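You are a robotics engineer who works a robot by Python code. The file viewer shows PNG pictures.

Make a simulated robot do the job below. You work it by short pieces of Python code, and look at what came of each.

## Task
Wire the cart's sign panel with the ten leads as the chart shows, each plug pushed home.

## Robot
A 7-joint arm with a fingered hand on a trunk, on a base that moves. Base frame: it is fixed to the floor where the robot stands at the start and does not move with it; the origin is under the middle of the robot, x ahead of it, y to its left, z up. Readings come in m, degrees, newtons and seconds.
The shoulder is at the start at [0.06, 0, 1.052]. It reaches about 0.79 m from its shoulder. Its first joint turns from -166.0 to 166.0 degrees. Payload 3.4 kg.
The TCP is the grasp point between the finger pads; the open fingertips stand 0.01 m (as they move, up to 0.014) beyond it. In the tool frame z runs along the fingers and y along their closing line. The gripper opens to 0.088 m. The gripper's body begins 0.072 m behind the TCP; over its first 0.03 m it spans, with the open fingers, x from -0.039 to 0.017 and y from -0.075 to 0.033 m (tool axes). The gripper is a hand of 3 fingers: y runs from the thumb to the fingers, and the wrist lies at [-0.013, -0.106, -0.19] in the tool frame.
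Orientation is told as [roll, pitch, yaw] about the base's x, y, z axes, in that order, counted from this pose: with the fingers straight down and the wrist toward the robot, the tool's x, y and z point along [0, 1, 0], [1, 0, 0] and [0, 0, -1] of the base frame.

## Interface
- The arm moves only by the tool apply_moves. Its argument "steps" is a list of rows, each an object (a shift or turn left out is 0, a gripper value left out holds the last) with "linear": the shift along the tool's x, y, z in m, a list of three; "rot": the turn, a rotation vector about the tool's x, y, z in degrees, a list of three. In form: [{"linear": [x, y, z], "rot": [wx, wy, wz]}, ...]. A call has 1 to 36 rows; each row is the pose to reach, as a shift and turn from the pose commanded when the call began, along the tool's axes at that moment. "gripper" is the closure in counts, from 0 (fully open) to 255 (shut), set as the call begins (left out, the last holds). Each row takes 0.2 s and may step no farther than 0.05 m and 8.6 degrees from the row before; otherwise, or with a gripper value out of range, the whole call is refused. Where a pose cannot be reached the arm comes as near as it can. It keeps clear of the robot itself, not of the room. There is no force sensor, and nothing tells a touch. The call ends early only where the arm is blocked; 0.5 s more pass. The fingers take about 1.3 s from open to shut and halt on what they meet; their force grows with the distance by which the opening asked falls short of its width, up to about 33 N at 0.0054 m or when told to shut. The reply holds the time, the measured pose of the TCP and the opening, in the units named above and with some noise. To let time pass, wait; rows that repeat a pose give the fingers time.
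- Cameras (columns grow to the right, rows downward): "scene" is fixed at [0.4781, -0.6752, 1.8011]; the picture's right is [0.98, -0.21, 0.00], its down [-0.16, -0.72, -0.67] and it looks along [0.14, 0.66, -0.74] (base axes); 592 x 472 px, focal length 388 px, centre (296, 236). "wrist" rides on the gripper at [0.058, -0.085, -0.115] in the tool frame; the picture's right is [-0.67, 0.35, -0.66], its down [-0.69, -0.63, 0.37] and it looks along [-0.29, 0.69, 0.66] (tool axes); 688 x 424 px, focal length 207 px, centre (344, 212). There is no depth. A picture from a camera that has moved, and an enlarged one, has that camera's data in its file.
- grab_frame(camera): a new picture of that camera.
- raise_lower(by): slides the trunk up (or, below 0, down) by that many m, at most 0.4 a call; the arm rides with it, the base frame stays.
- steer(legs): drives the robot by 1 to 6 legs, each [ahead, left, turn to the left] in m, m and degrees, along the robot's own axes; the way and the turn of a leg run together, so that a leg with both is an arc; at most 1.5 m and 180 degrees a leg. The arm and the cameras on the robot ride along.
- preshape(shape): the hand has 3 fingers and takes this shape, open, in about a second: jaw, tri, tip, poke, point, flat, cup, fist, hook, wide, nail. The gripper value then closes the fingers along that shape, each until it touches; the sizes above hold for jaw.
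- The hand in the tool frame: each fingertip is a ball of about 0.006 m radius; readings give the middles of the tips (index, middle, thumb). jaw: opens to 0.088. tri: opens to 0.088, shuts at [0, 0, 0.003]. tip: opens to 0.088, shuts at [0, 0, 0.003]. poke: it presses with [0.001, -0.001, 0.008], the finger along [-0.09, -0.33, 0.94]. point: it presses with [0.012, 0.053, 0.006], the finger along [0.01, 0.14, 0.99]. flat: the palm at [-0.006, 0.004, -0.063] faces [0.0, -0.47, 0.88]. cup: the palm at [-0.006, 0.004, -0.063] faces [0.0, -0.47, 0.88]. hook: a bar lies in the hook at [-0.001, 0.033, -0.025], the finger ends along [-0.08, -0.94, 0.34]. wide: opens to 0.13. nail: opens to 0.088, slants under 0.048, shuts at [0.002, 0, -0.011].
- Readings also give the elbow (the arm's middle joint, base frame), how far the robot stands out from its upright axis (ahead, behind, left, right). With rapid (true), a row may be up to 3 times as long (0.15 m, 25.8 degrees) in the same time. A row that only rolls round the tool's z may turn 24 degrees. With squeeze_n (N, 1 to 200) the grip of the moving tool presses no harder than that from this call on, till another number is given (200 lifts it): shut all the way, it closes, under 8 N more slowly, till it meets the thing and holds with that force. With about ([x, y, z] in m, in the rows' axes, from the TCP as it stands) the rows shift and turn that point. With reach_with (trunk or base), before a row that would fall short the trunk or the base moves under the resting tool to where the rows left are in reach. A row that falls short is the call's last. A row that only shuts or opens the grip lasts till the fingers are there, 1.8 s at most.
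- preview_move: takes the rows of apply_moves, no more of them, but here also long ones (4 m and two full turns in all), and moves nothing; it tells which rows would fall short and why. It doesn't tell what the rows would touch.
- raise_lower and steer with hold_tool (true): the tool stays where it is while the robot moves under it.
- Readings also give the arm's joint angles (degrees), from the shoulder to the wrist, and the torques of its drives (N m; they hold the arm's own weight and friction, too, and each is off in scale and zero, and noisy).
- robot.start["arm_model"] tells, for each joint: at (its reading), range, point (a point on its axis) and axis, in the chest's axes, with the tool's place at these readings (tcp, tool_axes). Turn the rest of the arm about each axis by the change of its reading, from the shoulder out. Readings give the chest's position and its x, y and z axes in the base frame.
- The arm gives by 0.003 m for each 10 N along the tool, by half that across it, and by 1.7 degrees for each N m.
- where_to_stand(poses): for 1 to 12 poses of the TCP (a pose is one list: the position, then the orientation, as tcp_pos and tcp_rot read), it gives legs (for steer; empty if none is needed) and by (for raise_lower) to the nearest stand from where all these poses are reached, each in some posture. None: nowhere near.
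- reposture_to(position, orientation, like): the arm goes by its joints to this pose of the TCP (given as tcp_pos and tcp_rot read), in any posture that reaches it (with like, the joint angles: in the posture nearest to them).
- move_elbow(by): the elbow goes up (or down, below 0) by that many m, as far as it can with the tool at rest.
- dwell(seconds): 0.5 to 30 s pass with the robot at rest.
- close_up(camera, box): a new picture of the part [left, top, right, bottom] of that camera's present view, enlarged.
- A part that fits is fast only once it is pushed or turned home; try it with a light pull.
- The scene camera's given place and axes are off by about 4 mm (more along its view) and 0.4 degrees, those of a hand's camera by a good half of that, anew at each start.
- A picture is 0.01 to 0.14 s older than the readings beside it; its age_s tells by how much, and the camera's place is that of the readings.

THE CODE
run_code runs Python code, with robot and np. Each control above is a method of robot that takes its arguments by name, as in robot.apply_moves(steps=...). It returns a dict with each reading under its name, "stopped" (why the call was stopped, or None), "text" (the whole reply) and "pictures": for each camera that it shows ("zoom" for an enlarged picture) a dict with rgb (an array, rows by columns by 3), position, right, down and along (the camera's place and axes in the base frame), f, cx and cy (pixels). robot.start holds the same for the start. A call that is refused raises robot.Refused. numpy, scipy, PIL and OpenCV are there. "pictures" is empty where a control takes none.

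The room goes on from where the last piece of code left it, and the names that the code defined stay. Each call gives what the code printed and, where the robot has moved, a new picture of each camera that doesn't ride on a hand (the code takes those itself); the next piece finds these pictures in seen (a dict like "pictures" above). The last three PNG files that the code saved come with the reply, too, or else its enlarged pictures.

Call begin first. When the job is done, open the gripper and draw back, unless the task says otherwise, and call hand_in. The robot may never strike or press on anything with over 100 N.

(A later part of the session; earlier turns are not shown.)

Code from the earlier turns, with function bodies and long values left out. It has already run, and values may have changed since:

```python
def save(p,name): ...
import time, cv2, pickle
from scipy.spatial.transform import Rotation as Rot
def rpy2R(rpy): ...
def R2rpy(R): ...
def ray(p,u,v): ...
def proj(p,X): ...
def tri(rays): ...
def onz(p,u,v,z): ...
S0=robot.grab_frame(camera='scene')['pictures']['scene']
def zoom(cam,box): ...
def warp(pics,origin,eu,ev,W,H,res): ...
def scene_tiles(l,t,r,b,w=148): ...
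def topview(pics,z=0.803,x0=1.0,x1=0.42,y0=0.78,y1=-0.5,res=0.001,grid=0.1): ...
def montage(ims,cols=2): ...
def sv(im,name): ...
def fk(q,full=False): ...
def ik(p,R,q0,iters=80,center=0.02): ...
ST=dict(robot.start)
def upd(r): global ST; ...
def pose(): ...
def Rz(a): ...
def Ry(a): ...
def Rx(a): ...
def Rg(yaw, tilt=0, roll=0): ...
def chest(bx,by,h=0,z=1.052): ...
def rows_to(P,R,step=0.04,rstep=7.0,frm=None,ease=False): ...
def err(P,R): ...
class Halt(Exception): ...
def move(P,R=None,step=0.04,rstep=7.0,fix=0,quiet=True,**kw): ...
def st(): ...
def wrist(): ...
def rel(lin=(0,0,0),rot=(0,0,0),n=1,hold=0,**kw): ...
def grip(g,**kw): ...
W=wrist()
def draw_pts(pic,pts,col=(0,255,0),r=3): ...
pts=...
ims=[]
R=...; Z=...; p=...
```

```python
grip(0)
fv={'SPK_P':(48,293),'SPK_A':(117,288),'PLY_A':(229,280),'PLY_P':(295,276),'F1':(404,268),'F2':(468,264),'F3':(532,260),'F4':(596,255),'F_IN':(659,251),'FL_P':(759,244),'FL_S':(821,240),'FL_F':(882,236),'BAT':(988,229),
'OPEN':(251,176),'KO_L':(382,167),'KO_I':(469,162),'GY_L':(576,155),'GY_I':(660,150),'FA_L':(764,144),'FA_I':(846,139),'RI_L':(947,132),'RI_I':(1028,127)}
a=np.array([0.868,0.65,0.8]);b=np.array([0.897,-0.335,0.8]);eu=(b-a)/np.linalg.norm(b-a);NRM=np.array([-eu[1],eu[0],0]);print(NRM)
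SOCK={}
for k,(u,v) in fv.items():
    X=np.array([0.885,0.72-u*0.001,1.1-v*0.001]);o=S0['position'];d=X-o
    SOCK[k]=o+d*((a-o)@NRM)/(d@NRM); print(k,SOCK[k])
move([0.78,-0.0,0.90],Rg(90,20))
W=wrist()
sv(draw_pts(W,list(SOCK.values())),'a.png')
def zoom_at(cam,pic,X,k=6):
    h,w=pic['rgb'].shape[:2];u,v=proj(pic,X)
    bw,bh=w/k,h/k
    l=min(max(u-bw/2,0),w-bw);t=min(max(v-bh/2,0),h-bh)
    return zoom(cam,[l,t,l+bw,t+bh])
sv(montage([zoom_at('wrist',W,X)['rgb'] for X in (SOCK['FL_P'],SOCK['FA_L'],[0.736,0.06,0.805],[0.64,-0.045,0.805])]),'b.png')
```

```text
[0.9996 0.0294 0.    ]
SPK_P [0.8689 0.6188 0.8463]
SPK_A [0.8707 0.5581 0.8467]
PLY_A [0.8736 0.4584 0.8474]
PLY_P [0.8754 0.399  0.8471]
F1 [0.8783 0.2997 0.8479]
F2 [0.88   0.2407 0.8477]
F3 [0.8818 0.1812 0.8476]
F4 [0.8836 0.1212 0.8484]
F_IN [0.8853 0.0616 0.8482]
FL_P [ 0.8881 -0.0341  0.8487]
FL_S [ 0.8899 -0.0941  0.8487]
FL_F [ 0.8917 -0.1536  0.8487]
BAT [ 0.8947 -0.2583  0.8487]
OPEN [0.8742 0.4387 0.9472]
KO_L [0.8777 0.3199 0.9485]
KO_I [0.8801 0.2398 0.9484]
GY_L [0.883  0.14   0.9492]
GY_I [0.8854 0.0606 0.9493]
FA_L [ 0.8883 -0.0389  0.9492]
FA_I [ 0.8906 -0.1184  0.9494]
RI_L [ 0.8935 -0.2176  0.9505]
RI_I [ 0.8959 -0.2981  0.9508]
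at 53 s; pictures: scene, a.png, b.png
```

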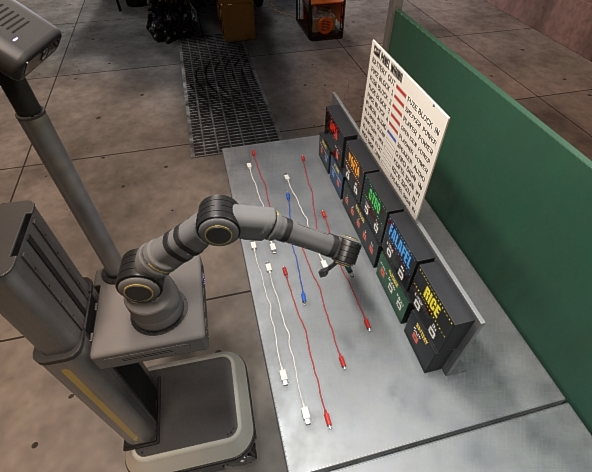

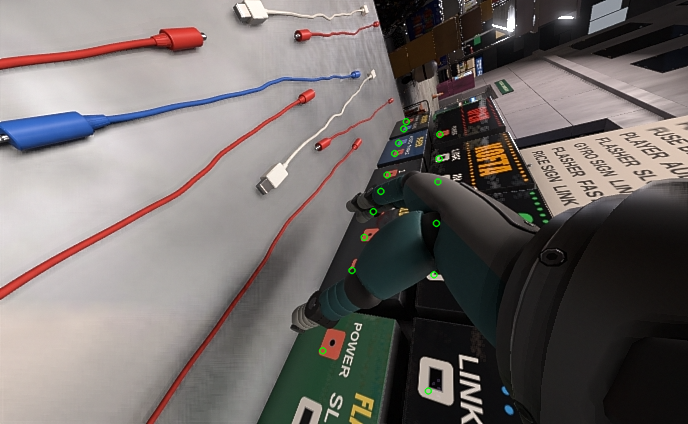

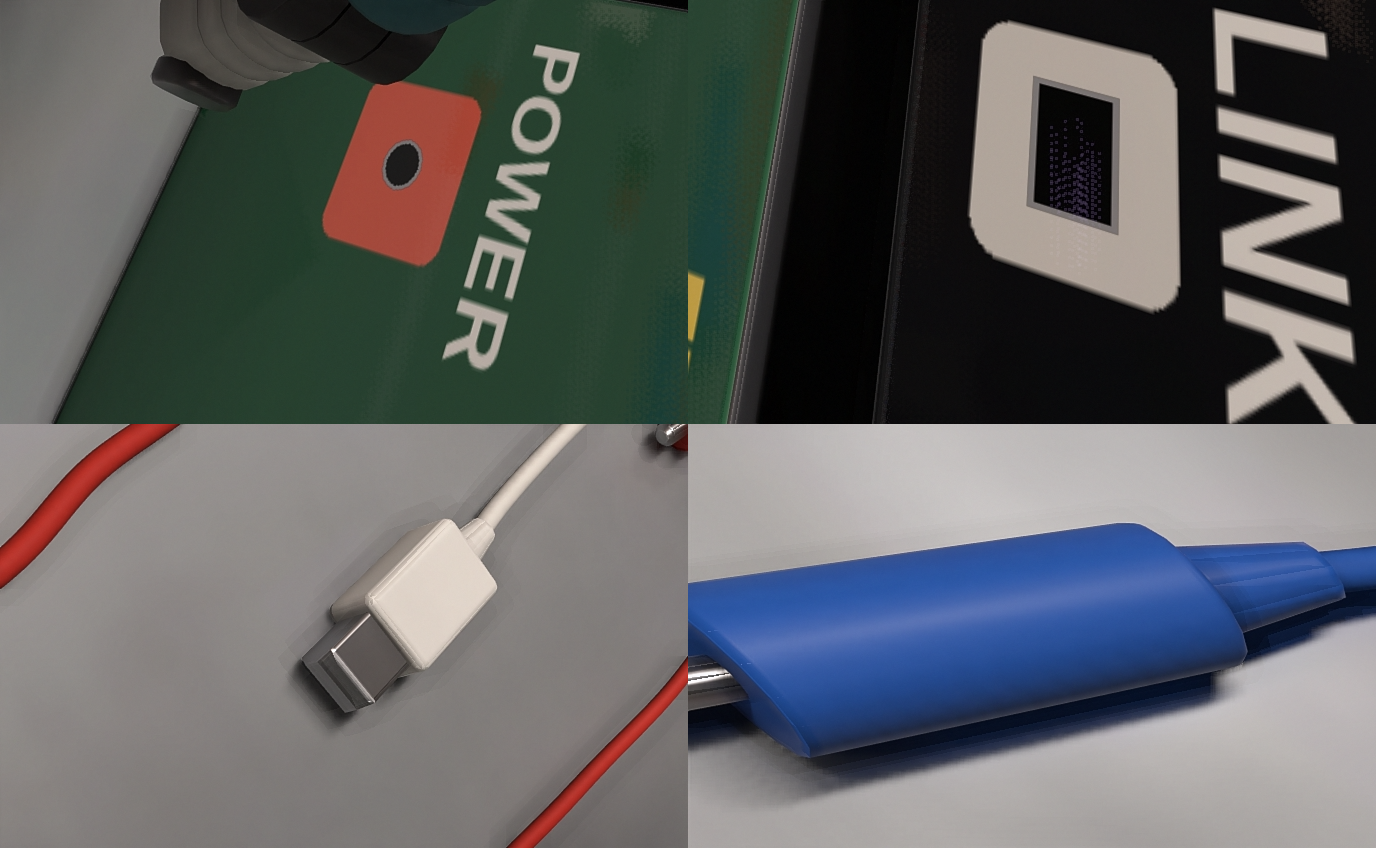

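```python
COL={k:('white' if k in('FL_S','FL_F') or k[:3] in('KO_','GY_','FA_','RI_') else 'blue' if k in('SPK_A','PLY_A') else 'red') for k in SOCK}
from scipy import ndimage as ndi
def colmask(im,c):
    im=im.astype(np.float32);r,g,b=im[...,0],im[...,1],im[...,2]
    if c=='red': return (r-np.maximum(g,b))
    if c=='blue': return b
    return im.min(2)
def find_sock(pic,k,X=None,res=0.0002,half=0.024,dbg=None):
    X=SOCK[k] if X is None else X
    e_u=np.array([NRM[1],-NRM[0],0]);e_v=np.array([0,0,-1.]);n=int(2*half/res)
    o=X-half*e_u-half*e_v
    im=warp([pic],o,e_u,e_v,n,n,res)
    m=cv2.GaussianBlur(colmask(im,COL[k]),(0,0),1.0)
    hi=np.percentile(m,88);lo=np.percentile(m,35)
    if dbg is not None: dbg.append(im)
    if hi-lo<12: return None
    B=m>(hi+lo)/2
    B=cv2.morphologyEx(B.astype(np.uint8),cv2.MORPH_OPEN,np.ones((9,9),np.uint8))>0
    B=ndi.binary_fill_holes(B)
    L,nl=ndi.label(B)
    if nl==0: return None
    a=ndi.sum(B,L,range(1,nl+1));j=np.argmax(a)+1
    vv,uu=np.nonzero(L==j)
    w=(np.percentile(uu,99.5)-np.percentile(uu,.5))*res;h=(np.percentile(vv,99.5)-np.percentile(vv,.5))*res
    fill=len(uu)*res*res/(w*h)
    C=o+uu.mean()*res*e_u+vv.mean()*res*e_v
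    return dict(X=C,uv=proj(pic,C),w=w,h=h,fill=fill,edge=(uu.min()==0 or vv.min()==0 or uu.max()==n-1 or vv.max()==n-1))
def meta(p): return {k:v for k,v in p.items() if k!='rgb'}
OBS=[]
def survey(tag,maxd=0.4,keys=None,dbg=None):
    W=wrist();cnt=0
    for k in (keys or SOCK):
        X=SOCK[k];d=X-W['position']
        if d@W['along']<0.04 or np.linalg.norm(d)>maxd or (d@NRM)/np.linalg.norm(d)<0.35: continue
        u,v=proj(W,X)
        if not(15<u<673 and 15<v<409): continue
        if handmask[int(v),int(u)]: continue
        Z=zoom_at('wrist',W,X,4 if d@W['along']>0.15 else 3)
        f=find_sock(Z,k,dbg=dbg)
        if f is None or f['edge']: continue
        OBS.append(dict(tag=tag,k=k,cam='wrist',pic=meta(Z),q=ST['joint angles'],base=ST['robot x, y, heading'],tcp=(ST['tcp_pos'],ST['tcp_rot']),**f));cnt+=1
    return cnt
handmask=np.zeros((424,688),np.uint8)
cv2.fillPoly(handmask,[np.array([[280,325],[310,280],[352,255],[360,232],[338,215],[345,188],[410,162],[470,178],[540,218],[600,188],[688,170],[688,424],[505,424],[490,350],[430,290],[385,305],[335,335],[300,345]])],1)
dbg=[]
for y,yaw,t,x,z in [(0.0,90,20,0.78,0.90),(-0.1,60,10,0.76,0.92),(-0.15,20,0,0.75,0.93),(-0.1,-20,0,0.75,0.93),(0.05,-30,0,0.75,0.95),(0.1,10,0,0.76,0.90)]:
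    move([x,y,z],Rg(yaw,t)); print(y,yaw,survey((y,yaw),dbg=dbg),ST['joint angles'])
sv(montage([cv2.resize(d,(120,120)) for d in dbg],10),'a.png')
for o in OBS: print(o['tag'],o['k'],((o['X']-SOCK[o['k']])*1000).round(1),round(o['w']*1000,1),round(o['h']*1000,1),round(o['fill'],3))
```

```text
0.0 90 2 [6.6, 43.8, -0.1, 77.7, 49.8, 55.6, -131.8]
-0.1 60 4 [9.3, 37.2, -9.9, 84.1, 52.5, 53.1, -110.7]
-0.15 20 7 [5.8, 30.8, -17.8, 93.6, 55.2, 38.9, -77.7]
-0.1 -20 7 [-36.0, 32.1, -48.8, 103.0, 34.7, 21.5, -9.2]
0.05 -30 6 [-67.3, 48.7, -69.2, 93.6, 29.8, 37.9, 29.4]
0.1 10 5 [-40.1, 36.0, -30.7, 95.9, 38.8, 18.3, -23.5]
(0.0, 90) FL_P [-0.2  7.7  6.1] 25.4 23.4 0.999
(0.0, 90) FA_L [-0.2  7.5  2.7] 25.4 23.4 0.994
(-0.1, 60) F4 [-0.1  1.9  7.6] 25.8 23.6 0.997
(-0.1, 60) F_IN [-0.1  2.6  7.7] 26.0 23.8 0.995
(-0.1, 60) GY_L [-0.1  2.8  4.4] 25.6 23.6 0.996
(-0.1, 60) GY_I [-0.1  3.8  4.4] 25.6 23.6 0.995
(-0.15, 20) F4 [-0.1  1.8  6.4] 25.4 23.6 1.003
(-0.15, 20) F_IN [-0.1  2.6  6.5] 26.0 23.8 0.995
(-0.15, 20) FL_P [-0.2  5.4  6. ] 25.6 23.6 0.998
(-0.15, 20) FL_S [-0.2  6.9  5.8] 25.4 23.6 0.998
(-0.15, 20) GY_I [-0.1  3.8  3. ] 25.6 23.6 0.994
(-0.15, 20) FA_L [-0.2  5.6  3.2] 25.6 23.6 0.994
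(-0.15, 20) FA_I [-0.2  6.8  2.9] 25.6 23.6 0.998
(-0.1, -20) F4 [-0.1  1.7  7.3] 25.0 23.2 0.922
(-0.1, -20) F_IN [-0.1  3.8  8.5] 25.6 23.4 1.0
(-0.1, -20) FL_P [-0.2  7.3  8.3] 25.4 23.4 0.999
(-0.1, -20) FL_S [-0.3  9.2  8.5] 25.2 23.4 1.0
(-0.1, -20) FL_F [-0.3 10.5  8.7] 25.4 23.4 1.0
(-0.1, -20) FA_L [-0.2  7.7  4.8] 25.4 23.4 0.994
(-0.1, -20) FA_I [-0.3  9.5  4.9] 25.4 23.4 0.995
(0.05, -30) F2 [-0.1  4.8 10.5] 25.2 23.4 0.998
(0.05, -30) F3 [-0.2  6.4 10.9] 25.2 23.4 0.999
(0.05, -30) F4 [-0.2  8.4 10.3] 25.2 23.4 0.998
(0.05, -30) F_IN [-0.3  9.9 10.5] 25.6 23.4 0.999
(0.05, -30) GY_L [-0.3  8.5  5.6] 25.4 23.2 0.996
(0.05, -30) GY_I [-0.3 10.3  5.7] 25.4 23.4 0.993
(0.1, 10) F1 [-0.1  3.8  5.2] 25.4 23.6 1.005
(0.1, 10) F2 [-0.1  4.3  5.7] 25.6 23.6 1.002
(0.1, 10) F3 [-0.2  5.3  6. ] 25.4 23.6 1.006
(0.1, 10) KO_I [-0.2  5.5  2.5] 25.6 23.6 0.983
(0.1, 10) GY_L [-0.2  7.7  2.1] 25.4 23.4 1.007
at 69 s; pictures: scene, a.png
```

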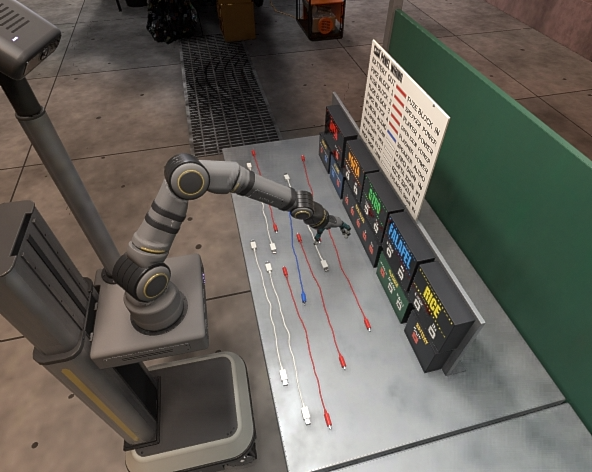

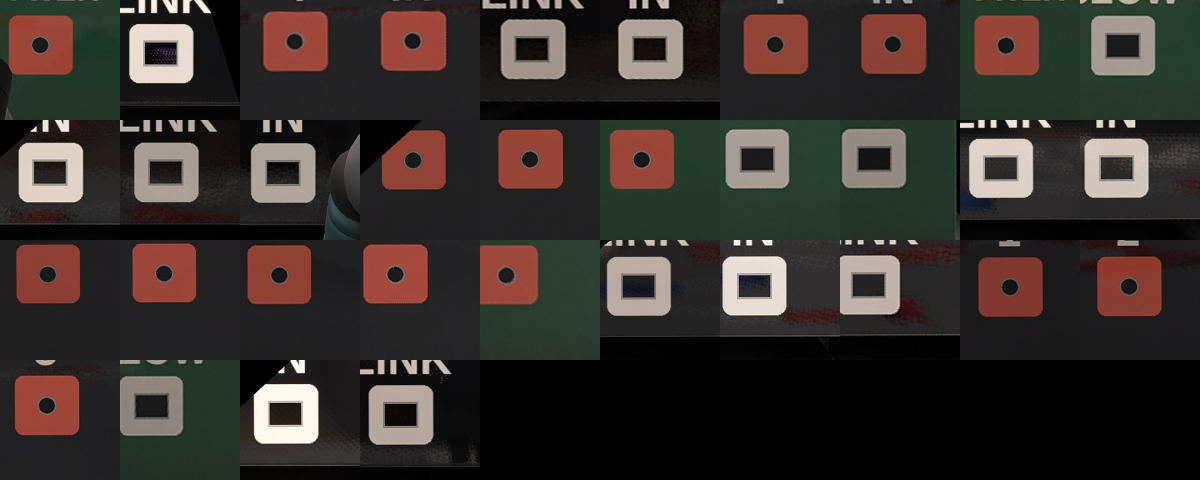

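```python
from scipy.optimize import least_squares
GRID={'SPK_P':(0,0),'SPK_A':(.06,0),'PLY_A':(.16,0),'PLY_P':(.22,0),'F1':(.32,0),'F2':(.38,0),'F3':(.44,0),'F4':(.50,0),'F_IN':(.56,0),'FL_P':(.655,0),'FL_S':(.715,0),'FL_F':(.775,0),'BAT':(.88,0),
'OPEN':(.18,.1),'KO_L':(.30,.1),'KO_I':(.38,.1),'GY_L':(.48,.1),'GY_I':(.56,.1),'FA_L':(.66,.1),'FA_I':(.74,.1),'RI_L':(.84,.1),'RI_I':(.92,.1)}
for k in SOCK: SOCK[k]=SOCK[k]+np.array([0,0.005,0.005])
for y,yaw,t,x,z in [(0.15,50,10,0.78,0.88),(0.2,90,20,0.76,0.93),(0.0,90,35,0.72,0.98),(-0.2,70,20,0.76,0.90),(-0.3,30,0,0.72,0.9),(-0.25,0,0,0.74,0.98),(-0.1,-40,-20,0.74,0.90),(-0.05,-70,-30,0.74,0.90),(-0.1,0,0,0.70,1.0)]:
    move([x,y,z],Rg(yaw,t)); print(y,yaw,survey((y,yaw)),ST['joint angles'])
S=robot.grab_frame(camera='scene')['pictures']['scene']
for k in SOCK:
    Z=zoom_at('scene',S,SOCK[k],6); f=find_sock(Z,k,SOCK[k]-np.array([0,0.005,0.005]))
    if f and not f['edge']: OBS.append(dict(tag='scene',k=k,cam='scene',pic=meta(Z),**f)); print(k,round(f['w']*1000,1),round(f['h']*1000,1),round(f['fill'],3),end='; ')
```

```text
0.15 50 5 [-16.3, 42.2, -0.5, 83.4, 36.9, 22.3, -67.7]
0.2 90 2 [-7.2, 41.7, 14.9, 76.3, 33.9, 39.3, -102.7]
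0.0 90 5 [28.4, 17.6, 22.8, 108.3, 56.4, 42.9, -149.1]
-0.2 70 3 [33.4, 44.9, 7.8, 76.4, 43.1, 55.0, -129.6]
-0.3 30 4 [36.7, 46.5, -2.9, 71.9, 45.6, 55.8, -93.4]
-0.25 0 6 [18.4, 27.9, -13.0, 87.3, 38.8, 37.6, -53.4]
-0.1 -40 9 [-16.2, 25.1, -25.1, 114.4, 48.3, 2.5, -3.7]
-0.05 -70 9 [-69.6, 59.0, -74.5, 114.4, 62.0, 19.2, 48.5]
-0.1 0 6 [-40.0, 11.9, -54.8, 111.0, 35.2, 29.2, -37.2]
SPK_P 26.6 24.8 0.989; SPK_A 26.4 24.2 0.99; PLY_A 26.2 24.2 0.994; PLY_P 26.8 24.8 0.991; F1 26.0 24.8 0.996; F2 26.0 24.8 0.998; F3 26.2 25.0 1.004; F4 26.2 24.6 1.002; F_IN 26.4 24.8 1.003; FL_P 26.0 24.6 0.995; FL_S 26.0 24.4 0.995; FL_F 26.2 24.4 0.998; BAT 26.2 24.8 0.992; KO_L 26.0 24.0 1.007; KO_I 25.8 24.2 1.005; GY_L 25.8 24.0 1.008; GY_I 25.8 24.3 1.001; FA_L 26.0 24.2 1.001; FA_I 26.0 24.4 0.998; RI_L 26.0 24.2 1.006; RI_I 26.0 24.4 0.999;
at 97 s; pictures: scene, 227_zoom.png, 228_zoom.png, 229_zoom.png
```

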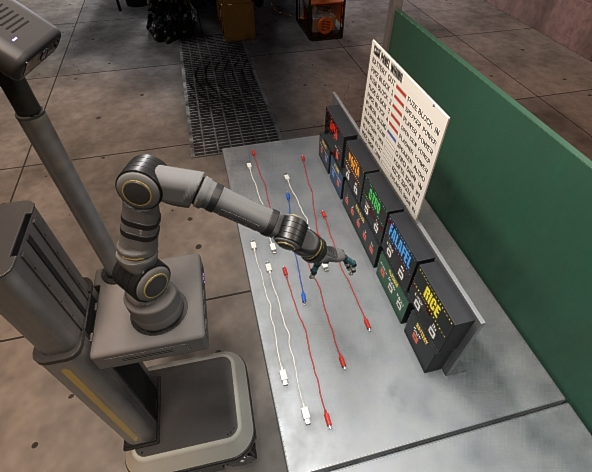

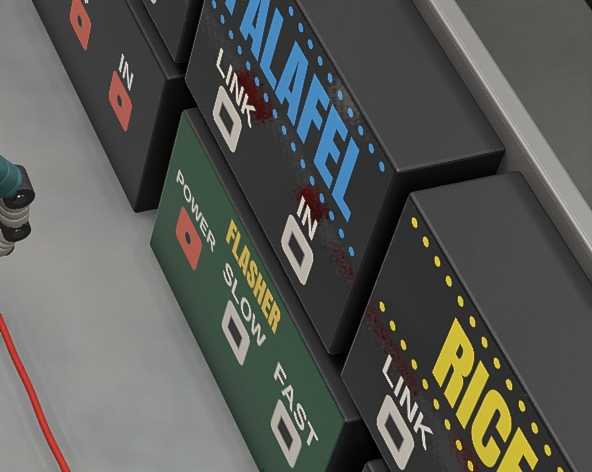

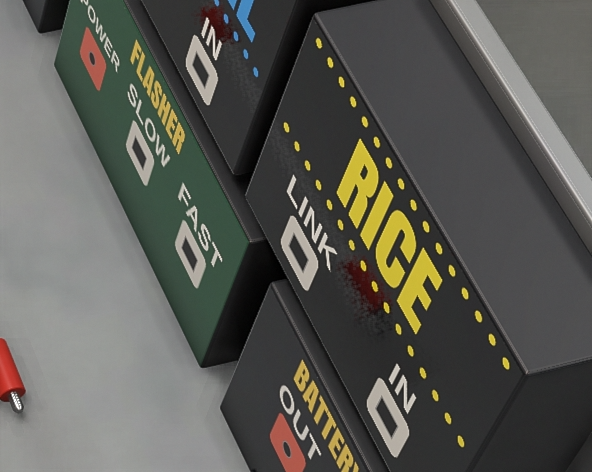

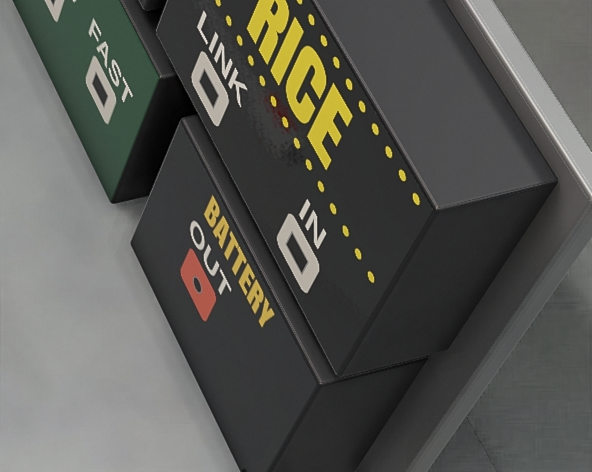

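```python
def camR(p): return np.array([p['right'],p['down'],p['along']]).T
def corr(p,c):
    Rc=camR(p);Rn=Rc@Rot.from_rotvec(c[3:6]).as_matrix()
    q=dict(p);q['position']=np.array(p['position'])+Rc@c[:3];q['right'],q['down'],q['along']=Rn.T
    return q
KEYS=list(GRID)
def sockpos(x):
    th=x[15];e=np.array([np.sin(th),-np.cos(th),0]);n=np.array([np.cos(th),np.sin(th),0])
    return {k:x[12:15]+e*(GRID[k][0]+x[18+i])+np.array([0,0,GRID[k][1]+(x[16] if GRID[k][1] else 0)])+n*(x[17] if GRID[k][1] else 0) for i,k in enumerate(KEYS)}
def good(o): return 0.975<o['fill']<1.03 and abs(o['w']-.0255)<.0012 and abs(o['h']-.0235)<.0012
def resid(x,obs,raw=False):
    Sx=sockpos(x);out=[]
    for o in obs:
        p=corr(o['pic'],x[:6] if o['cam']=='wrist' else x[6:12])
        X=Sx[o['k']];z=(X-p['position'])@p['along']
        oo,d=ray(p,*o['uv']);v=X-oo;e=v-d*(v@d)
        out.append(e*1000)
    if raw: return np.array(out)
    return np.r_[np.ravel(out)/0.3,x[:3]/0.002,x[3:6]/0.004,x[6:9]/0.005,x[9:12]/0.007,x[16]/0.002,x[17]/0.002,x[18:]/0.003]
obs=[o for o in OBS if good(o)]
x0=np.r_[np.zeros(12),SOCK['SPK_P'],0.029,0,0,np.zeros(len(KEYS))]
sol=least_squares(resid,x0,args=(obs,),x_scale=0.001,loss='soft_l1');x=sol.x
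print(len(obs),'wrist',x[:3]*1000,np.degrees(x[3:6]),'scene',x[6:9]*1000,np.degrees(x[9:12]));print(x[12:15],np.degrees(x[15]),x[16:18]*1000,(x[18:]*1000).round(1))
E=resid(x,obs,True)
for tag in dict.fromkeys(o['tag'] for o in obs):
    m=[i for i,o in enumerate(obs) if o['tag']==tag]; print(tag,len(m),E[m].mean(0).round(2),E[m].std(0).round(2))
```

```text
93 wrist [-3.5553  0.3545  2.2739] [ 0.061 -0.047 -0.008] scene [1.7497 1.5269 3.8634] [ 0.3201  0.0342 -0.3732]
[0.8725 0.6302 0.8474] 1.918958908262239 [ 0.1367 -0.3796] [ 0.  -0.1 -0.1 -0.8  0.7  0.6  0.4 -0.2 -0.2 -0.1 -0.1  0.1  0.6 -0.  -0.6 -0.3  0.1 -0.2 -0.2 -0.1  0.1  0.4]
(0.0, 90) 7 [-0.05 -0.03  0.05] [0.33 0.13 0.63]
(-0.1, 60) 4 [ 0.28 -0.14  0.17] [0.14 0.12 0.18]
(-0.15, 20) 7 [0.79 0.03 1.31] [0.24 0.08 0.23]
(-0.1, -20) 6 [-0.01  0.77 -0.14] [0.17 0.18 0.14]
(0.05, -30) 6 [-0.59 -0.11 -0.62] [0.25 0.26 0.15]
(0.1, 10) 5 [0.55 0.79 1.6 ] [0.31 0.2  0.2 ]
(0.15, 50) 5 [ 0.15 -0.36 -0.26] [0.27 0.42 0.15]
(0.2, 90) 2 [-0.11  0.64  0.05] [0.18 0.37 0.12]
(-0.2, 70) 3 [0.11 0.35 0.61] [0.34 0.27 0.43]
(-0.3, 30) 4 [ 0.31 -0.71 -0.12] [0.05 0.12 0.09]
(-0.25, 0) 6 [-0.7  -0.02 -0.78] [0.19 0.14 0.15]
(-0.1, -40) 9 [-0.06  0.28 -0.49] [0.26 0.18 0.2 ]
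(-0.05, -70) 9 [ 0.09 -0.73  0.9 ] [0.23 0.25 0.28]
(-0.1, 0) 6 [-0.   -0.08 -0.03] [0.06 0.07 0.07]
scene 14 [ 0. -0. -0.] [0.04 0.09 0.07]
at 97 s; pictures: none, as the robot has not moved
```

```python
CW=x[:6].copy();CS=x[6:12].copy();SOCK=sockpos(x);PTH=x[15];NRM=np.array([np.cos(PTH),np.sin(PTH),0]);PHI=np.degrees(PTH)
_zoom_raw=zoom
def zoom(cam,box): return corr(_zoom_raw(cam,box),CW if cam=='wrist' else CS)
def wrist(): return corr(robot.grab_frame(camera='wrist')['pictures']['wrist'],CW)
def scene(): return corr(robot.grab_frame(camera='scene')['pictures']['scene'],CS)
SC=meta(scene());SC['rgb']=np.zeros((472,592,3),np.uint8)
upd(robot.preshape(shape='tip')); grip(205)
move([0.72,-0.15,0.98],Rg(-45,-20))
move([0.76,-0.2,0.92],Rg(-88,-35),quiet=False)
p,R=pose();W=wrist()
Z=zoom_at('scene',SC,p+R@np.array([0,-0.03,-0.07]),4)
pts=[p+R@np.array(f) for f in ST['fingertips']]+[W['position'],p+R@np.array([-0.013,-0.106,-0.19])]
sv(draw_pts(Z,pts),'a.png')
sv(draw_pts(W,[p+np.array([d,0,0]) for d in (-0.02,0,0.02,0.04)]+list(SOCK.values()),r=2),'b.png')
print(W['position']-p, R.T@(W['position']-p))
```

```text
at [0.7605, -0.1992, 0.9196] [34.8, -0.2, -87.9] q [-48.8, 62.5, -74.7, 106.3, 62.7, 20.1, 53.2] err [-0.0005 -0.0008  0.0004] [ 0.207  -0.1927 -0.0997]
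[-0.0179  0.0842  0.1255] [ 0.0596 -0.0844 -0.1117]
at 106 s; pictures: scene, a.png, b.png
```

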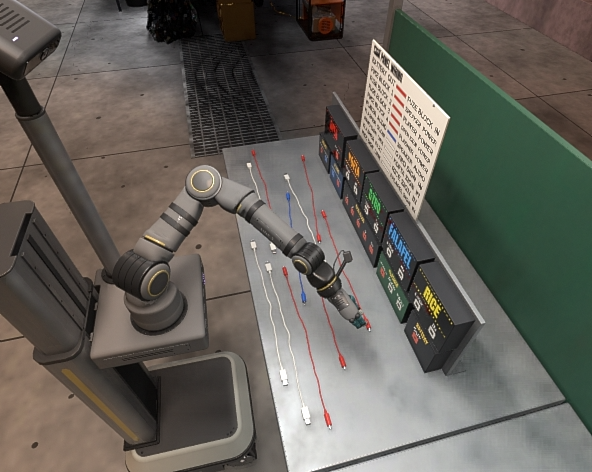

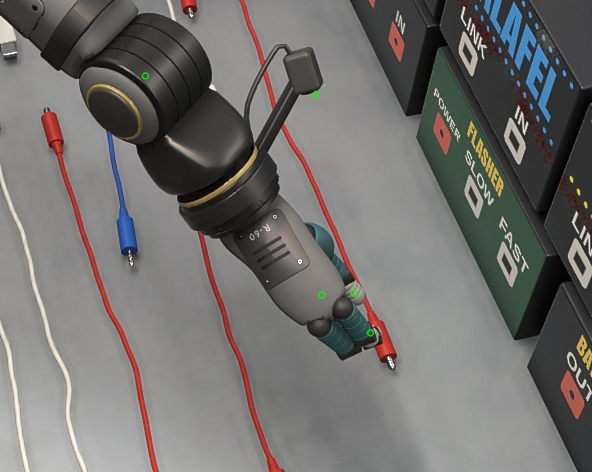

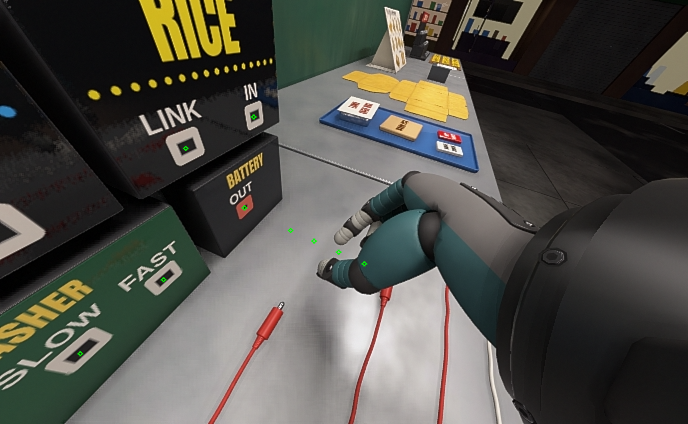

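```python
X=np.array([0.80,-0.17,0.804])
V=[]
for P,Rr in [([0.78,-0.20,0.87],Rg(-88,-35)),([0.80,-0.23,0.87],Rg(-50,-20)),([0.78,-0.23,0.87],Rg(0,0))]:
    move(P,Rr);W=wrist();V.append(zoom_at('wrist',W,X,4))
V.append(zoom_at('scene',SC,X,6))
sv(montage([v['rgb'] for v in V]),'a.png')
def patch(pic,X,phi,L=0.08,Wd=0.04,res=0.0002):
    a=np.array([np.cos(np.radians(phi)),np.sin(np.radians(phi)),0]);b=np.array([a[1],-a[0],0])
    return warp([pic],np.array(X)-a*L/2-b*Wd/2,a,b,int(L/res),int(Wd/res),res)
sv(montage([patch(v,X,-90) for v in V]),'b.png')
```

```text
at 111 s; pictures: scene, a.png, b.png
```

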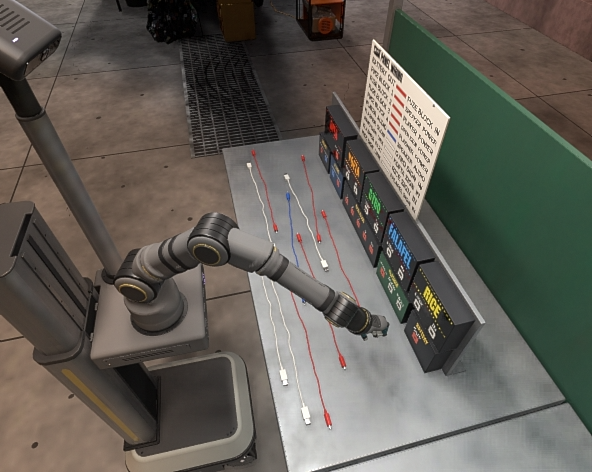

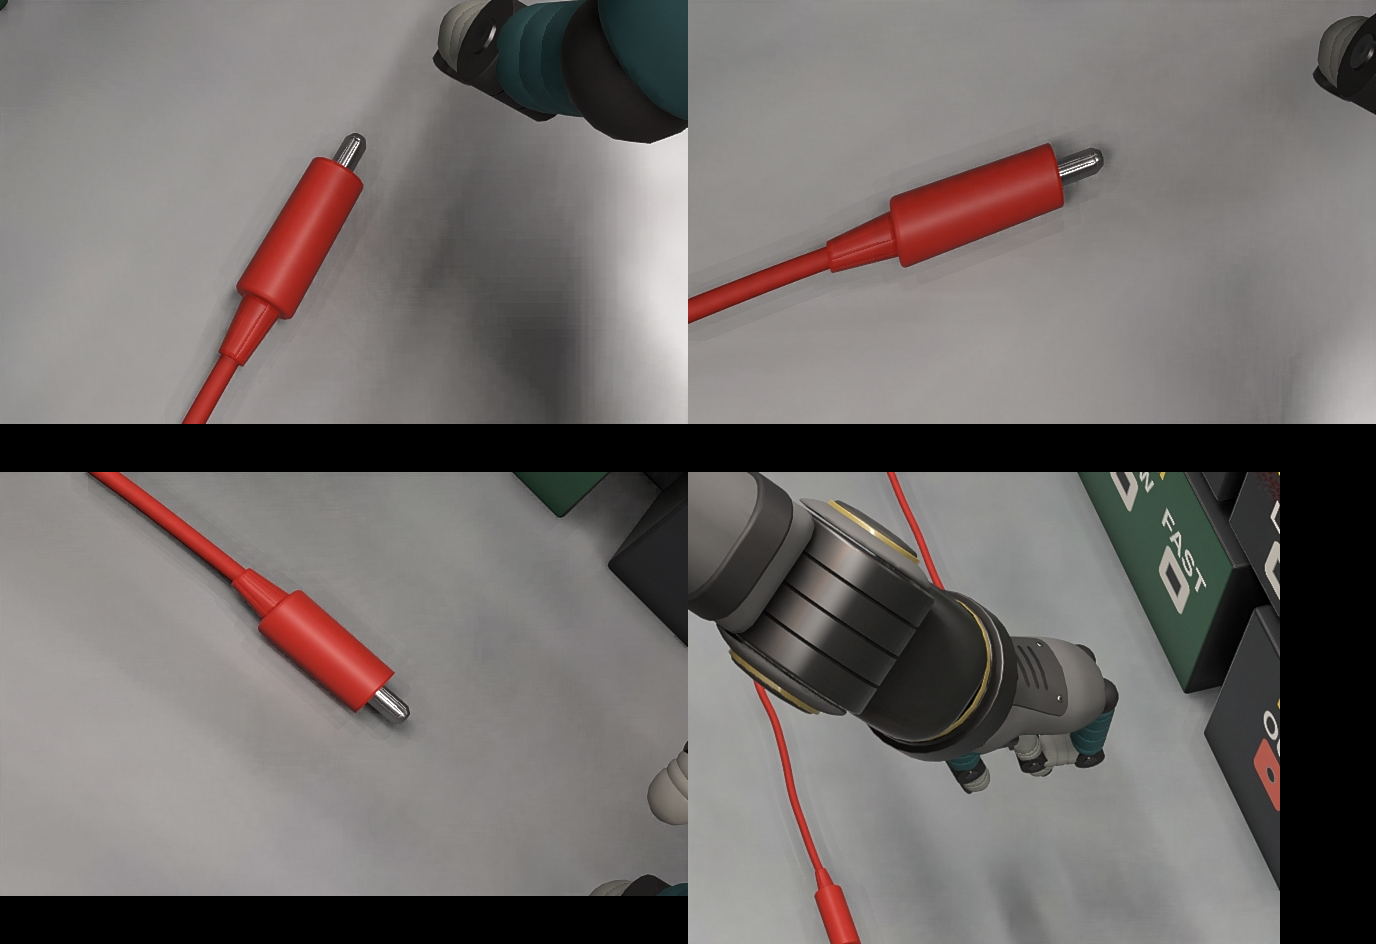

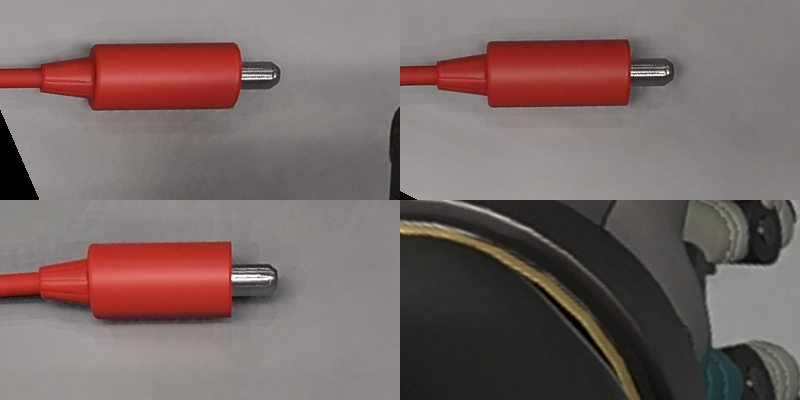

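```python
from scipy.spatial import ConvexHull
TZ=0.7975
def ring(s,r,n=40):
    a=np.arange(n)*2*np.pi/n; return np.c_[np.full(n,s),r*np.cos(a),r*np.sin(a)]
def rect(s,w,h,c=0.0):
    if c==0: return np.array([[s,a*w/2,b*h/2] for a in(-1,1) for b in(-1,1)])
    return np.array([[s,a*(w/2-c+c*np.cos(t)),b*(h/2-c+c*np.sin(t))] for a in(-1,1) for b in(-1,1) for t in np.linspace(0,np.pi/2,4)])
def mk_round(L,D,pl,pd,ch):
    return dict(L=L,H=D,Wd=D,pl=pl,parts=[np.vstack([ring(0,D/2-.0005),ring(-.0005,D/2),ring(-L+.0008,D/2),ring(-L,D/2-.0008)]),
       np.vstack([ring(0,pd/2),ring(pl-ch*1.3,pd/2),ring(pl,pd/2-ch)]),np.vstack([ring(-L,.0038),ring(-L-.010,.0027)])])
MODEL={'red':mk_round(.028,.013,.0095,.0055,.0014)}
def plugR(x): return Rz(x[3])@Ry(-x[4])@Rx(x[5])
def plugpts(x,P): return P@plugR(x).T+x[:3]
def inside(poly,q,m=0):
    e=np.roll(poly,-1,0)-poly;n=np.c_[e[:,1],-e[:,0]];n/=np.linalg.norm(n,axis=1)[:,None]+1e-12
    return (((q[:,None]-poly[None])*n[None]).sum(2)<m).all(1)
def contour(pic,x,col,sp=3.0):
    parts=MODEL[col]['parts'];hs=[];out=[]
    for P in parts:
        q=proj(pic,plugpts(x,P));h=ConvexHull(q).vertices;hs.append((P[h],q[h]))
    for j,(P,q) in enumerate(hs):
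        P2=np.roll(P,-1,0);q2=np.roll(q,-1,0);l=np.linalg.norm(q2-q,axis=1);cum=np.r_[0,np.cumsum(l)]
        s=np.arange(0,cum[-1],sp);i=np.searchsorted(cum,s,side='right')-1;t=((s-cum[i])/l[i])[:,None]
        PP=P[i]*(1-t)+P2[i]*t;qq=q[i]*(1-t)+q2[i]*t;e=(q2-q)[i]/l[i][:,None];n=np.c_[e[:,1],-e[:,0]]
        ok=np.ones(len(s),bool)
        for k,(_,qk) in enumerate(hs):
            if k!=j and not(j==0 and k==1 and False): ok&=~inside(qk,qq,1.5)
        out.append((PP[ok],qq[ok],n[ok],np.full(ok.sum(),j)))
    return [np.concatenate(a) for a in zip(*out)]
def feat(im,col):
    im=im.astype(np.float32);r,g,b=im[...,0],im[...,1],im[...,2]
    if col=='red': return np.clip(((r-np.maximum(g,b))/(r+15)-0.05)/0.6,0,1)
    if col=='blue': return np.clip(((b-np.maximum(r,g))/(b+15)-0.05)/0.38,0,1)
def samp(F,q): return cv2.remap(F,(q[...,0]-.5).astype(np.float32),(q[...,1]-.5).astype(np.float32),cv2.INTER_LINEAR,borderMode=cv2.BORDER_REPLICATE)
def occluded(pic,q,caps):
    m=np.zeros(len(q),bool)
    for a,b,r in caps:
        for t in np.linspace(0,1,8):
            c=a*(1-t)+b*t;z=(c-pic['position'])@pic['along']
            if z>0.01: m|=np.linalg.norm(q-proj(pic,c),axis=1)<r*pic['f']/z
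    return m
def fitplug(pics,x0,col,sig=(.01,.01,.01,15,15,1e-3),rng=(3,2,1.2,.8,.5,.4),caps=(),smin=-1,usepin=True,xp=None):
    x=np.array(x0,float);xp=x.copy() if xp is None else np.array(xp,float);sig=np.array(sig,float)
    Fs=[(cv2.GaussianBlur(feat(p['rgb'],col),(0,0),.8) if col!='white' else None,cv2.GaussianBlur(p['rgb'].astype(np.float32),(0,0),.9)) for p in pics]
    for rr in rng:
        data=[]
        for p,(F,G) in zip(pics,Fs):
            ppm=p['f']/((x[:3]-p['position'])@p['along'])/1000
            P,q,n,j=contour(p,x,col,max(1.5,ppm*.4));h,w=G.shape[:2]
            ok=(q[:,0]>3)&(q[:,0]<w-3)&(q[:,1]>3)&(q[:,1]<h-3)&(P[:,0]>smin)&~occluded(p,q,caps)
            if not usepin or rr>1.3: ok&=j!=1
            P,q,n,j=P[ok],q[ok],n[ok],j[ok]
            if len(P)==0: data.append((p,P,q,n,np.zeros(0),ppm));continue
            Rr=max(2.5,rr*ppm);s=np.arange(-Rr,Rr+.01,.5);Q=q[:,None]+n[:,None]*s[None,:,None];dd=n[:,None]*1.0
            g=np.linalg.norm(samp(G,Q+dd)-samp(G,Q-dd),axis=2)/(np.linalg.norm(samp(G,Q),axis=2)+60)*2.2
            if col!='white':
                gf=samp(F,Q-dd)-samp(F,Q+dd);g=np.where((j==1)[:,None],g*.6,gf)
            gs=np.minimum(g,.6)*np.exp(-.5*(s/Rr/1.0)**2)[None]+1e-3*g
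            b=gs.argmax(1);ar=np.arange(len(b));gm=g[ar,b]
            wn=np.maximum(g-0.5*gm[:,None],0)*(abs(s[None]-s[b][:,None])<=2.5);sb=(wn*s).sum(1)/(wn.sum(1)+1e-9)
            wt=np.clip((gm-.05)/.2,0,1)*(b>0)*(b<len(s)-1)
            data.append((p,P,q+n*sb[:,None],n,wt,ppm))
        def res(y,sc):
            o=[]
            for p,P,q,n,wt,ppm in data:
                if len(P)==0: continue
                e=((proj(p,plugpts(y,P))-q)*n).sum(1)/ppm;c=max(sc,.5/ppm)
                o.append(wt*np.sign(e)*np.sqrt(np.log1p((e/c)**2))*c/max(.25,1.2/ppm))
            return np.concatenate(o+[(y-xp)/sig])
        s_=least_squares(res,x,args=(rr*.3,),x_scale=[.001]*3+[3]*3,max_nfev=15);x=s_.x
    info=[]
    for p,P,q,n,wt,ppm in data:
        e=((proj(p,plugpts(x,P))-q)*n).sum(1)/ppm if len(P) else np.zeros(0);gd=(wt>.3)&(abs(e)<max(.2,.7/ppm))
        info.append((int(gd.sum()),len(P)))
    sd=np.sqrt(np.diag(np.linalg.inv(s_.jac.T@s_.jac)))
    return x,info,sd
def overlay(pic,x,col,size=0.035,out=340,extra=None,ctr=None):
    c=plugpts(x,np.array([[-.008,0,0]]))[0] if ctr is None else np.array(ctr);u,v=proj(pic,c);hw=size*pic['f']/((c-pic['position'])@pic['along']);k=out/(2*hw)
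    M=np.array([[k,0,-k*(u-hw)+.5*k-.5],[0,k,-k*(v-hw)+.5*k-.5]])
    im=cv2.warpAffine(pic['rgb'],M,(out,out),flags=cv2.INTER_CUBIC if k>1 else cv2.INTER_AREA)
    if col:
      P,q,n,j=contour(pic,x,col,5/k)
      for a in q:
        a=(a-[u-hw,v-hw])*k
        if 0<=a[0]<out and 0<=a[1]<out: im[int(a[1]),int(a[0])]=(0,255,0)
    if extra is not None:
        for a in np.atleast_2d(proj(pic,extra)):
            a=(a-[u-hw,v-hw])*k-.5;cv2.circle(im,(int(a[0]*16),int(a[1]*16)),32,(255,255,0),1,cv2.LINE_AA,4)
    return im
t0=time.time()
x0=np.array([0.805,-0.176,0.804,-90,0,0])
xx,info,sd=fitplug(V[:3],x0,'red');print(xx,info,sd,time.time()-t0)
ims=[]
for v in V[:3]:
    x1,info,sd=fitplug([v],xx,'red');print(x1,info,sd);ims.append(overlay(v,x1,'red'))
sv(montage(ims,3),'a.png')
VW=[];VB=[]
for P,Rr in [([0.70,0.0,0.88],Rg(0,0)),([0.72,0.02,0.87],Rg(-60,-25)),([0.67,-0.07,0.87],Rg(-60,-25))]:
    move(P,Rr);W=wrist();VW.append(zoom_at('wrist',W,[0.74,0.07,0.804],4));VB.append(zoom_at('wrist',W,[0.645,-0.04,0.804],4))
sv(montage([v['rgb'] for v in (VW[0],VW[1],VB[0],VB[2])]),'b.png')
sv(montage([patch(v,[0.74,0.07,0.804],-88) for v in VW]+[patch(v,[0.645,-0.04,0.804],-95) for v in VB],3),'c.png')
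```

```text
[  0.8065  -0.1758   0.8    -88.6418  -1.3269  -0.    ] [(13, 329), (261, 348), (205, 305)] [0.     0.     0.0001 0.1421 0.3606 0.001 ] 0.7413573265075684
[  0.8052  -0.1764   0.8026 -89.6498   1.6128   0.    ] [(268, 329)] [0.0001 0.0001 0.0004 0.2997 1.3105 0.001 ]
[  0.8062  -0.1754   0.8012 -88.3543  -3.3981  -0.    ] [(294, 345)] [0.0001 0.     0.0004 0.2546 1.0087 0.001 ]
[  0.8058  -0.1759   0.8012 -87.0158  -3.6797  -0.    ] [(247, 304)] [0.0004 0.0001 0.0006 0.8333 1.3131 0.001 ]
at 117 s; pictures: scene, a.png, b.png, c.png
```

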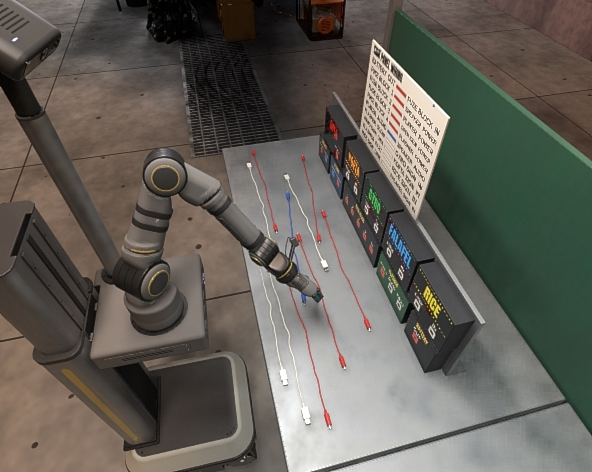

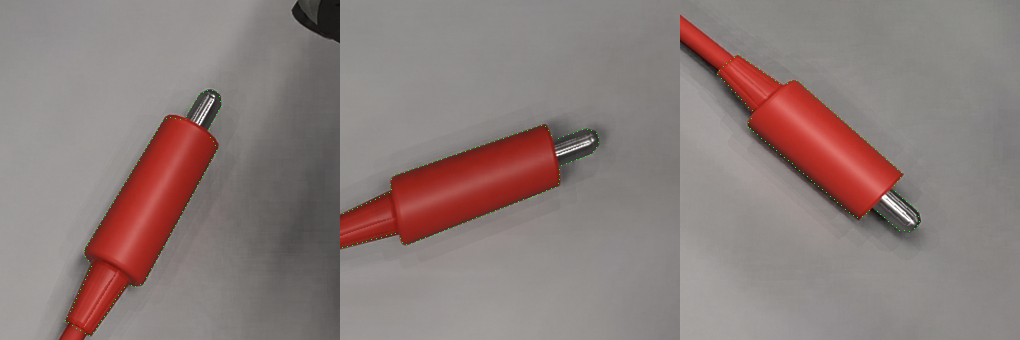

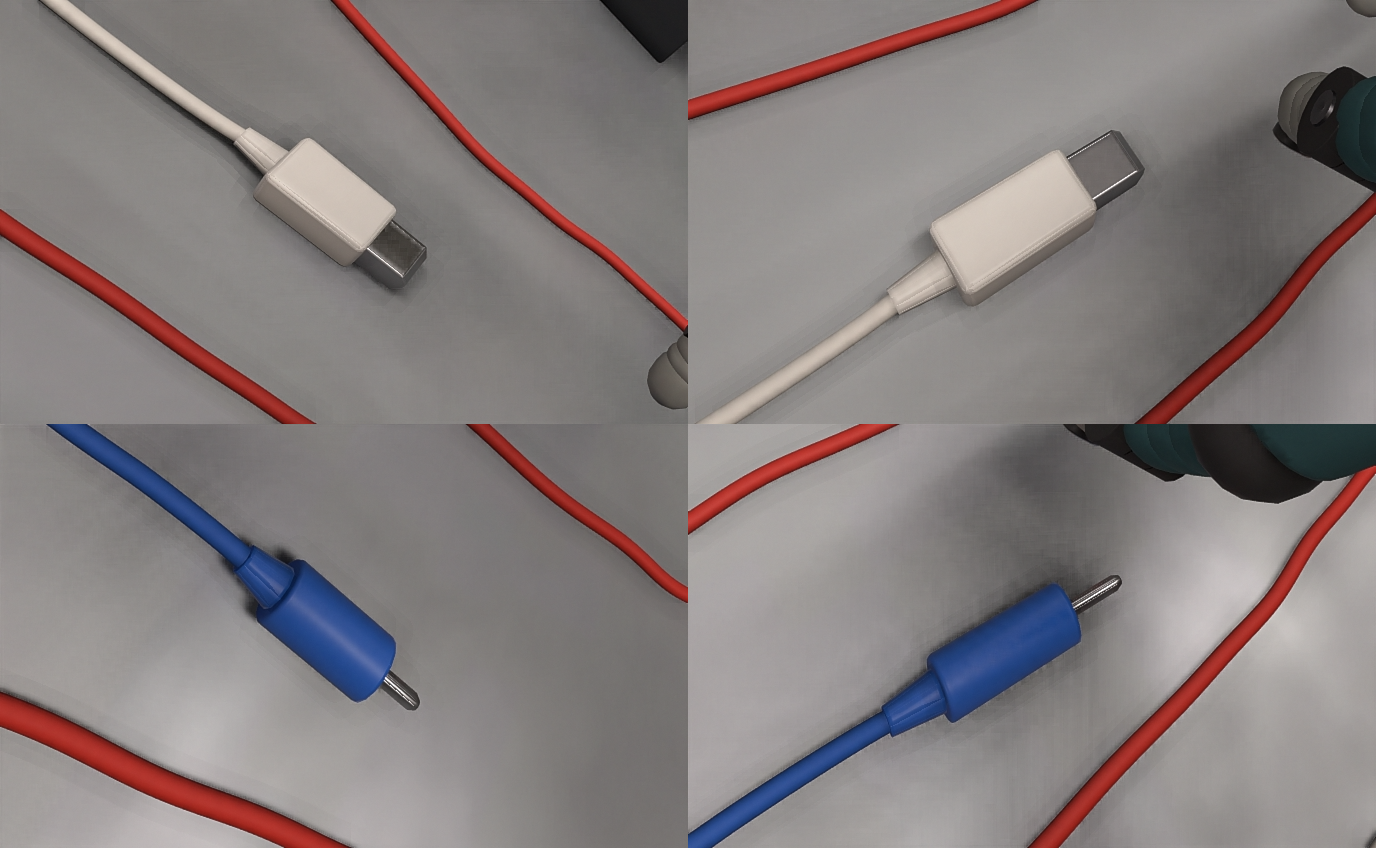

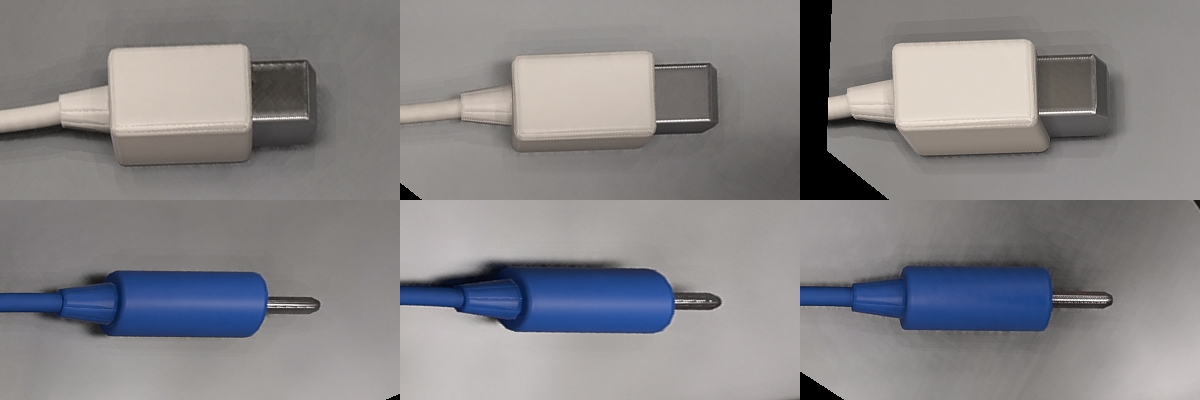

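```python
move([0.60,-0.1,1.0],Rg(-30,-10))
EU=np.array([NRM[1],-NRM[0],0]);UP=np.array([0,0,1.])
Z=zoom_at('scene',SC,SOCK['FL_S']-0.02*UP,6)
im=warp([Z],SOCK['FL_S']-0.1*EU+0.0*UP,EU,-UP,800,280,0.00025)
for d in (45,50,55): cv2.line(im,(0,d*4),(300,d*4),(255,255,0),1)
prof=im[:,380:560].astype(float).mean((1,2));print([(i/4,int(prof[i])) for i in range(190,230,2)])
sv(im,'a.png')
upd(robot.steer(legs=[[0,0.30,0]]));st()
move([0.45,0.3,1.15],Rg(0,0));st()
T=[zoom('scene',b) for b in ([225,135,325,215],[230,205,330,285],[285,195,385,275],[240,275,340,355],[300,290,400,370],[260,355,360,435])]
TT=T+[zoom('scene',[200,100,500,472])]
def topv(T,z,**k):
    a=topview(T[:-1],z,**k);b=topview(T[-1:],z,**k);m=a.sum(2)==0;a[m]=b[m];return a
sv(topv(TT,0.803),'b.png')
```

```text
[(47.5, 59), (48.0, 83), (48.5, 109), (49.0, 124), (49.5, 126), (50.0, 124), (50.5, 121), (51.0, 121), (51.5, 122), (52.0, 122), (52.5, 123), (53.0, 124), (53.5, 124), (54.0, 125), (54.5, 126), (55.0, 126), (55.5, 127), (56.0, 127), (56.5, 128), (57.0, 129)]
t 121.4 tcp [0.6004, 0.1971, 0.9993] [10.1, 0.1, -30.0] w 0.0158 q [-103.9, 32.3, -124.1, 136.2, 52.8, 32.4, -20.5] base [0.1819, 0.2509, 0.2] chest z 1.0527 elbow [0.2436, 0.3769, 1.2809]
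move short [-0.0511  0.034   0.0509] [-2.959   0.6529  9.6873] t: 123.8
tcp_pos: [0.5011, 0.266, 1.0991]
tcp_rot: [3.0, -0.4, -9.7]
gripper_width: 0.0158
shape: tip
fingertips: [[-0.0005, 0.0145, 0.0028], [-0.0079, -0.0022, -0.04], [-0.0003, -0.0155, 0.0028]]
joint angles: [-94.8, 75.2, -146.7, 136.7, 65.0, 88.4, -45.2]
joint torques: [0.44, -5.34, -3.34, -4.02, 0.27, -0.3, 0.02]
elbow: [0.2438, 0.4948, 1.1483]
out of reach, approached as far as the arm can: row 5 (row 5: joint 3 at its end (1 is at the shoulder); short by 0.041 m and 5.0 degrees)
joints allow a turn about the tool's z of: [130.0, -180.0]
trunk travel left (down, up): [-0.525, 0.065]
robot x, y, heading: [0.1819, 0.2506, 0.2]
stands out: [0.355, 0.262, 0.317, 0.255]
chest position: [0.1816, 0.2516, 1.0522]
chest axes: [[1.0, -0.0016, 0.0007], [0.0016, 1.0, -0.0009], [-0.0007, 0.0009, 1.0]]
Traceback (most recent call last):
  File "code18", line 10, in <module>
    move([0.45,0.3,1.15],Rg(0,0));st()
    ~~~~^^^^^^^^^^^^^^^^^^^^^^^^^
  File "code7", line 19, in move
    print('move short',e,w,r['text']); raise Halt('short')
                                       ^^^^^^^^^^^^^^^^^^^
Halt: short
at 124 s; pictures: scene, a.png
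```

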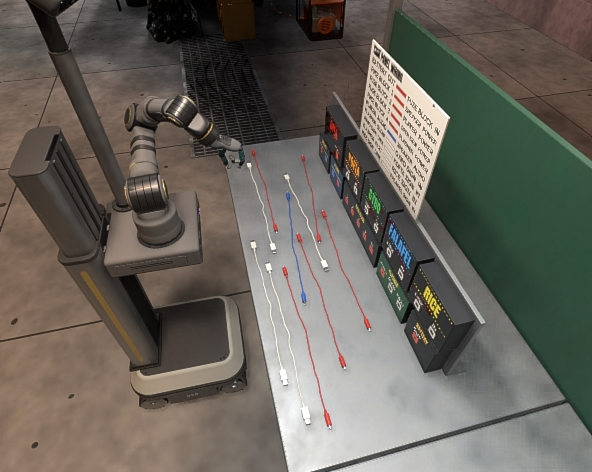

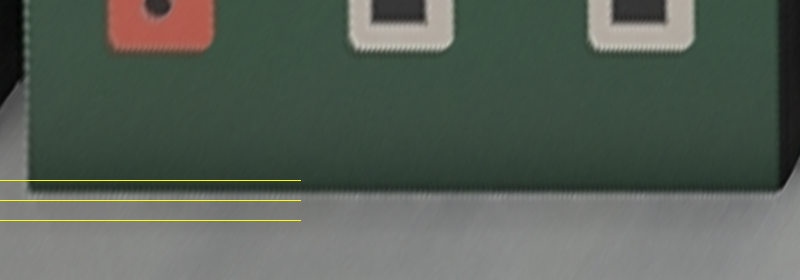

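```python
T=[zoom('scene',b) for b in ([225,135,325,215],[230,205,330,285],[285,195,385,275],[240,275,340,355],[300,290,400,370],[260,355,360,435])]
TT=T+[zoom('scene',[200,100,500,472])]
def topv(T,z,**k):
    a=topview(T[:-1],z,**k);b=topview(T[-1:],z,**k);m=a.sum(2)==0;a[m]=b[m];return a
sv(topv(TT,0.803),'b.png')
def chestT():
    return np.array(ST['chest position']),np.array(ST['chest axes']).T
def ikw(P,R,q0,**k):
    c,Rc=chestT();return ik(Rc.T@(np.array(P)-c),Rc.T@R,q0,**k)
def repose(P,R,like):
    q,e=ikw(P,R,like,center=0.0)
    r=upd(robot.reposture_to(position=[float(v) for v in P],orientation=[float(v) for v in R2rpy(R)],like=[float(v) for v in q]));st();return r
repose([0.66,0.25,1.10],Rg(0,0),[0,10,0,100,0,30,0]);
```

```text
t 128.8 tcp [0.6605, 0.2504, 1.1005] [-0.1, -0.2, -0.2] w 0.0158 q [-0.9, -7.4, -2.9, 108.1, 1.2, 42.0, -2.7] base [0.1819, 0.2506, 0.2] chest z 1.0513 elbow [0.2426, 0.2511, 1.3127]
at 129 s; pictures: scene, b.png
```

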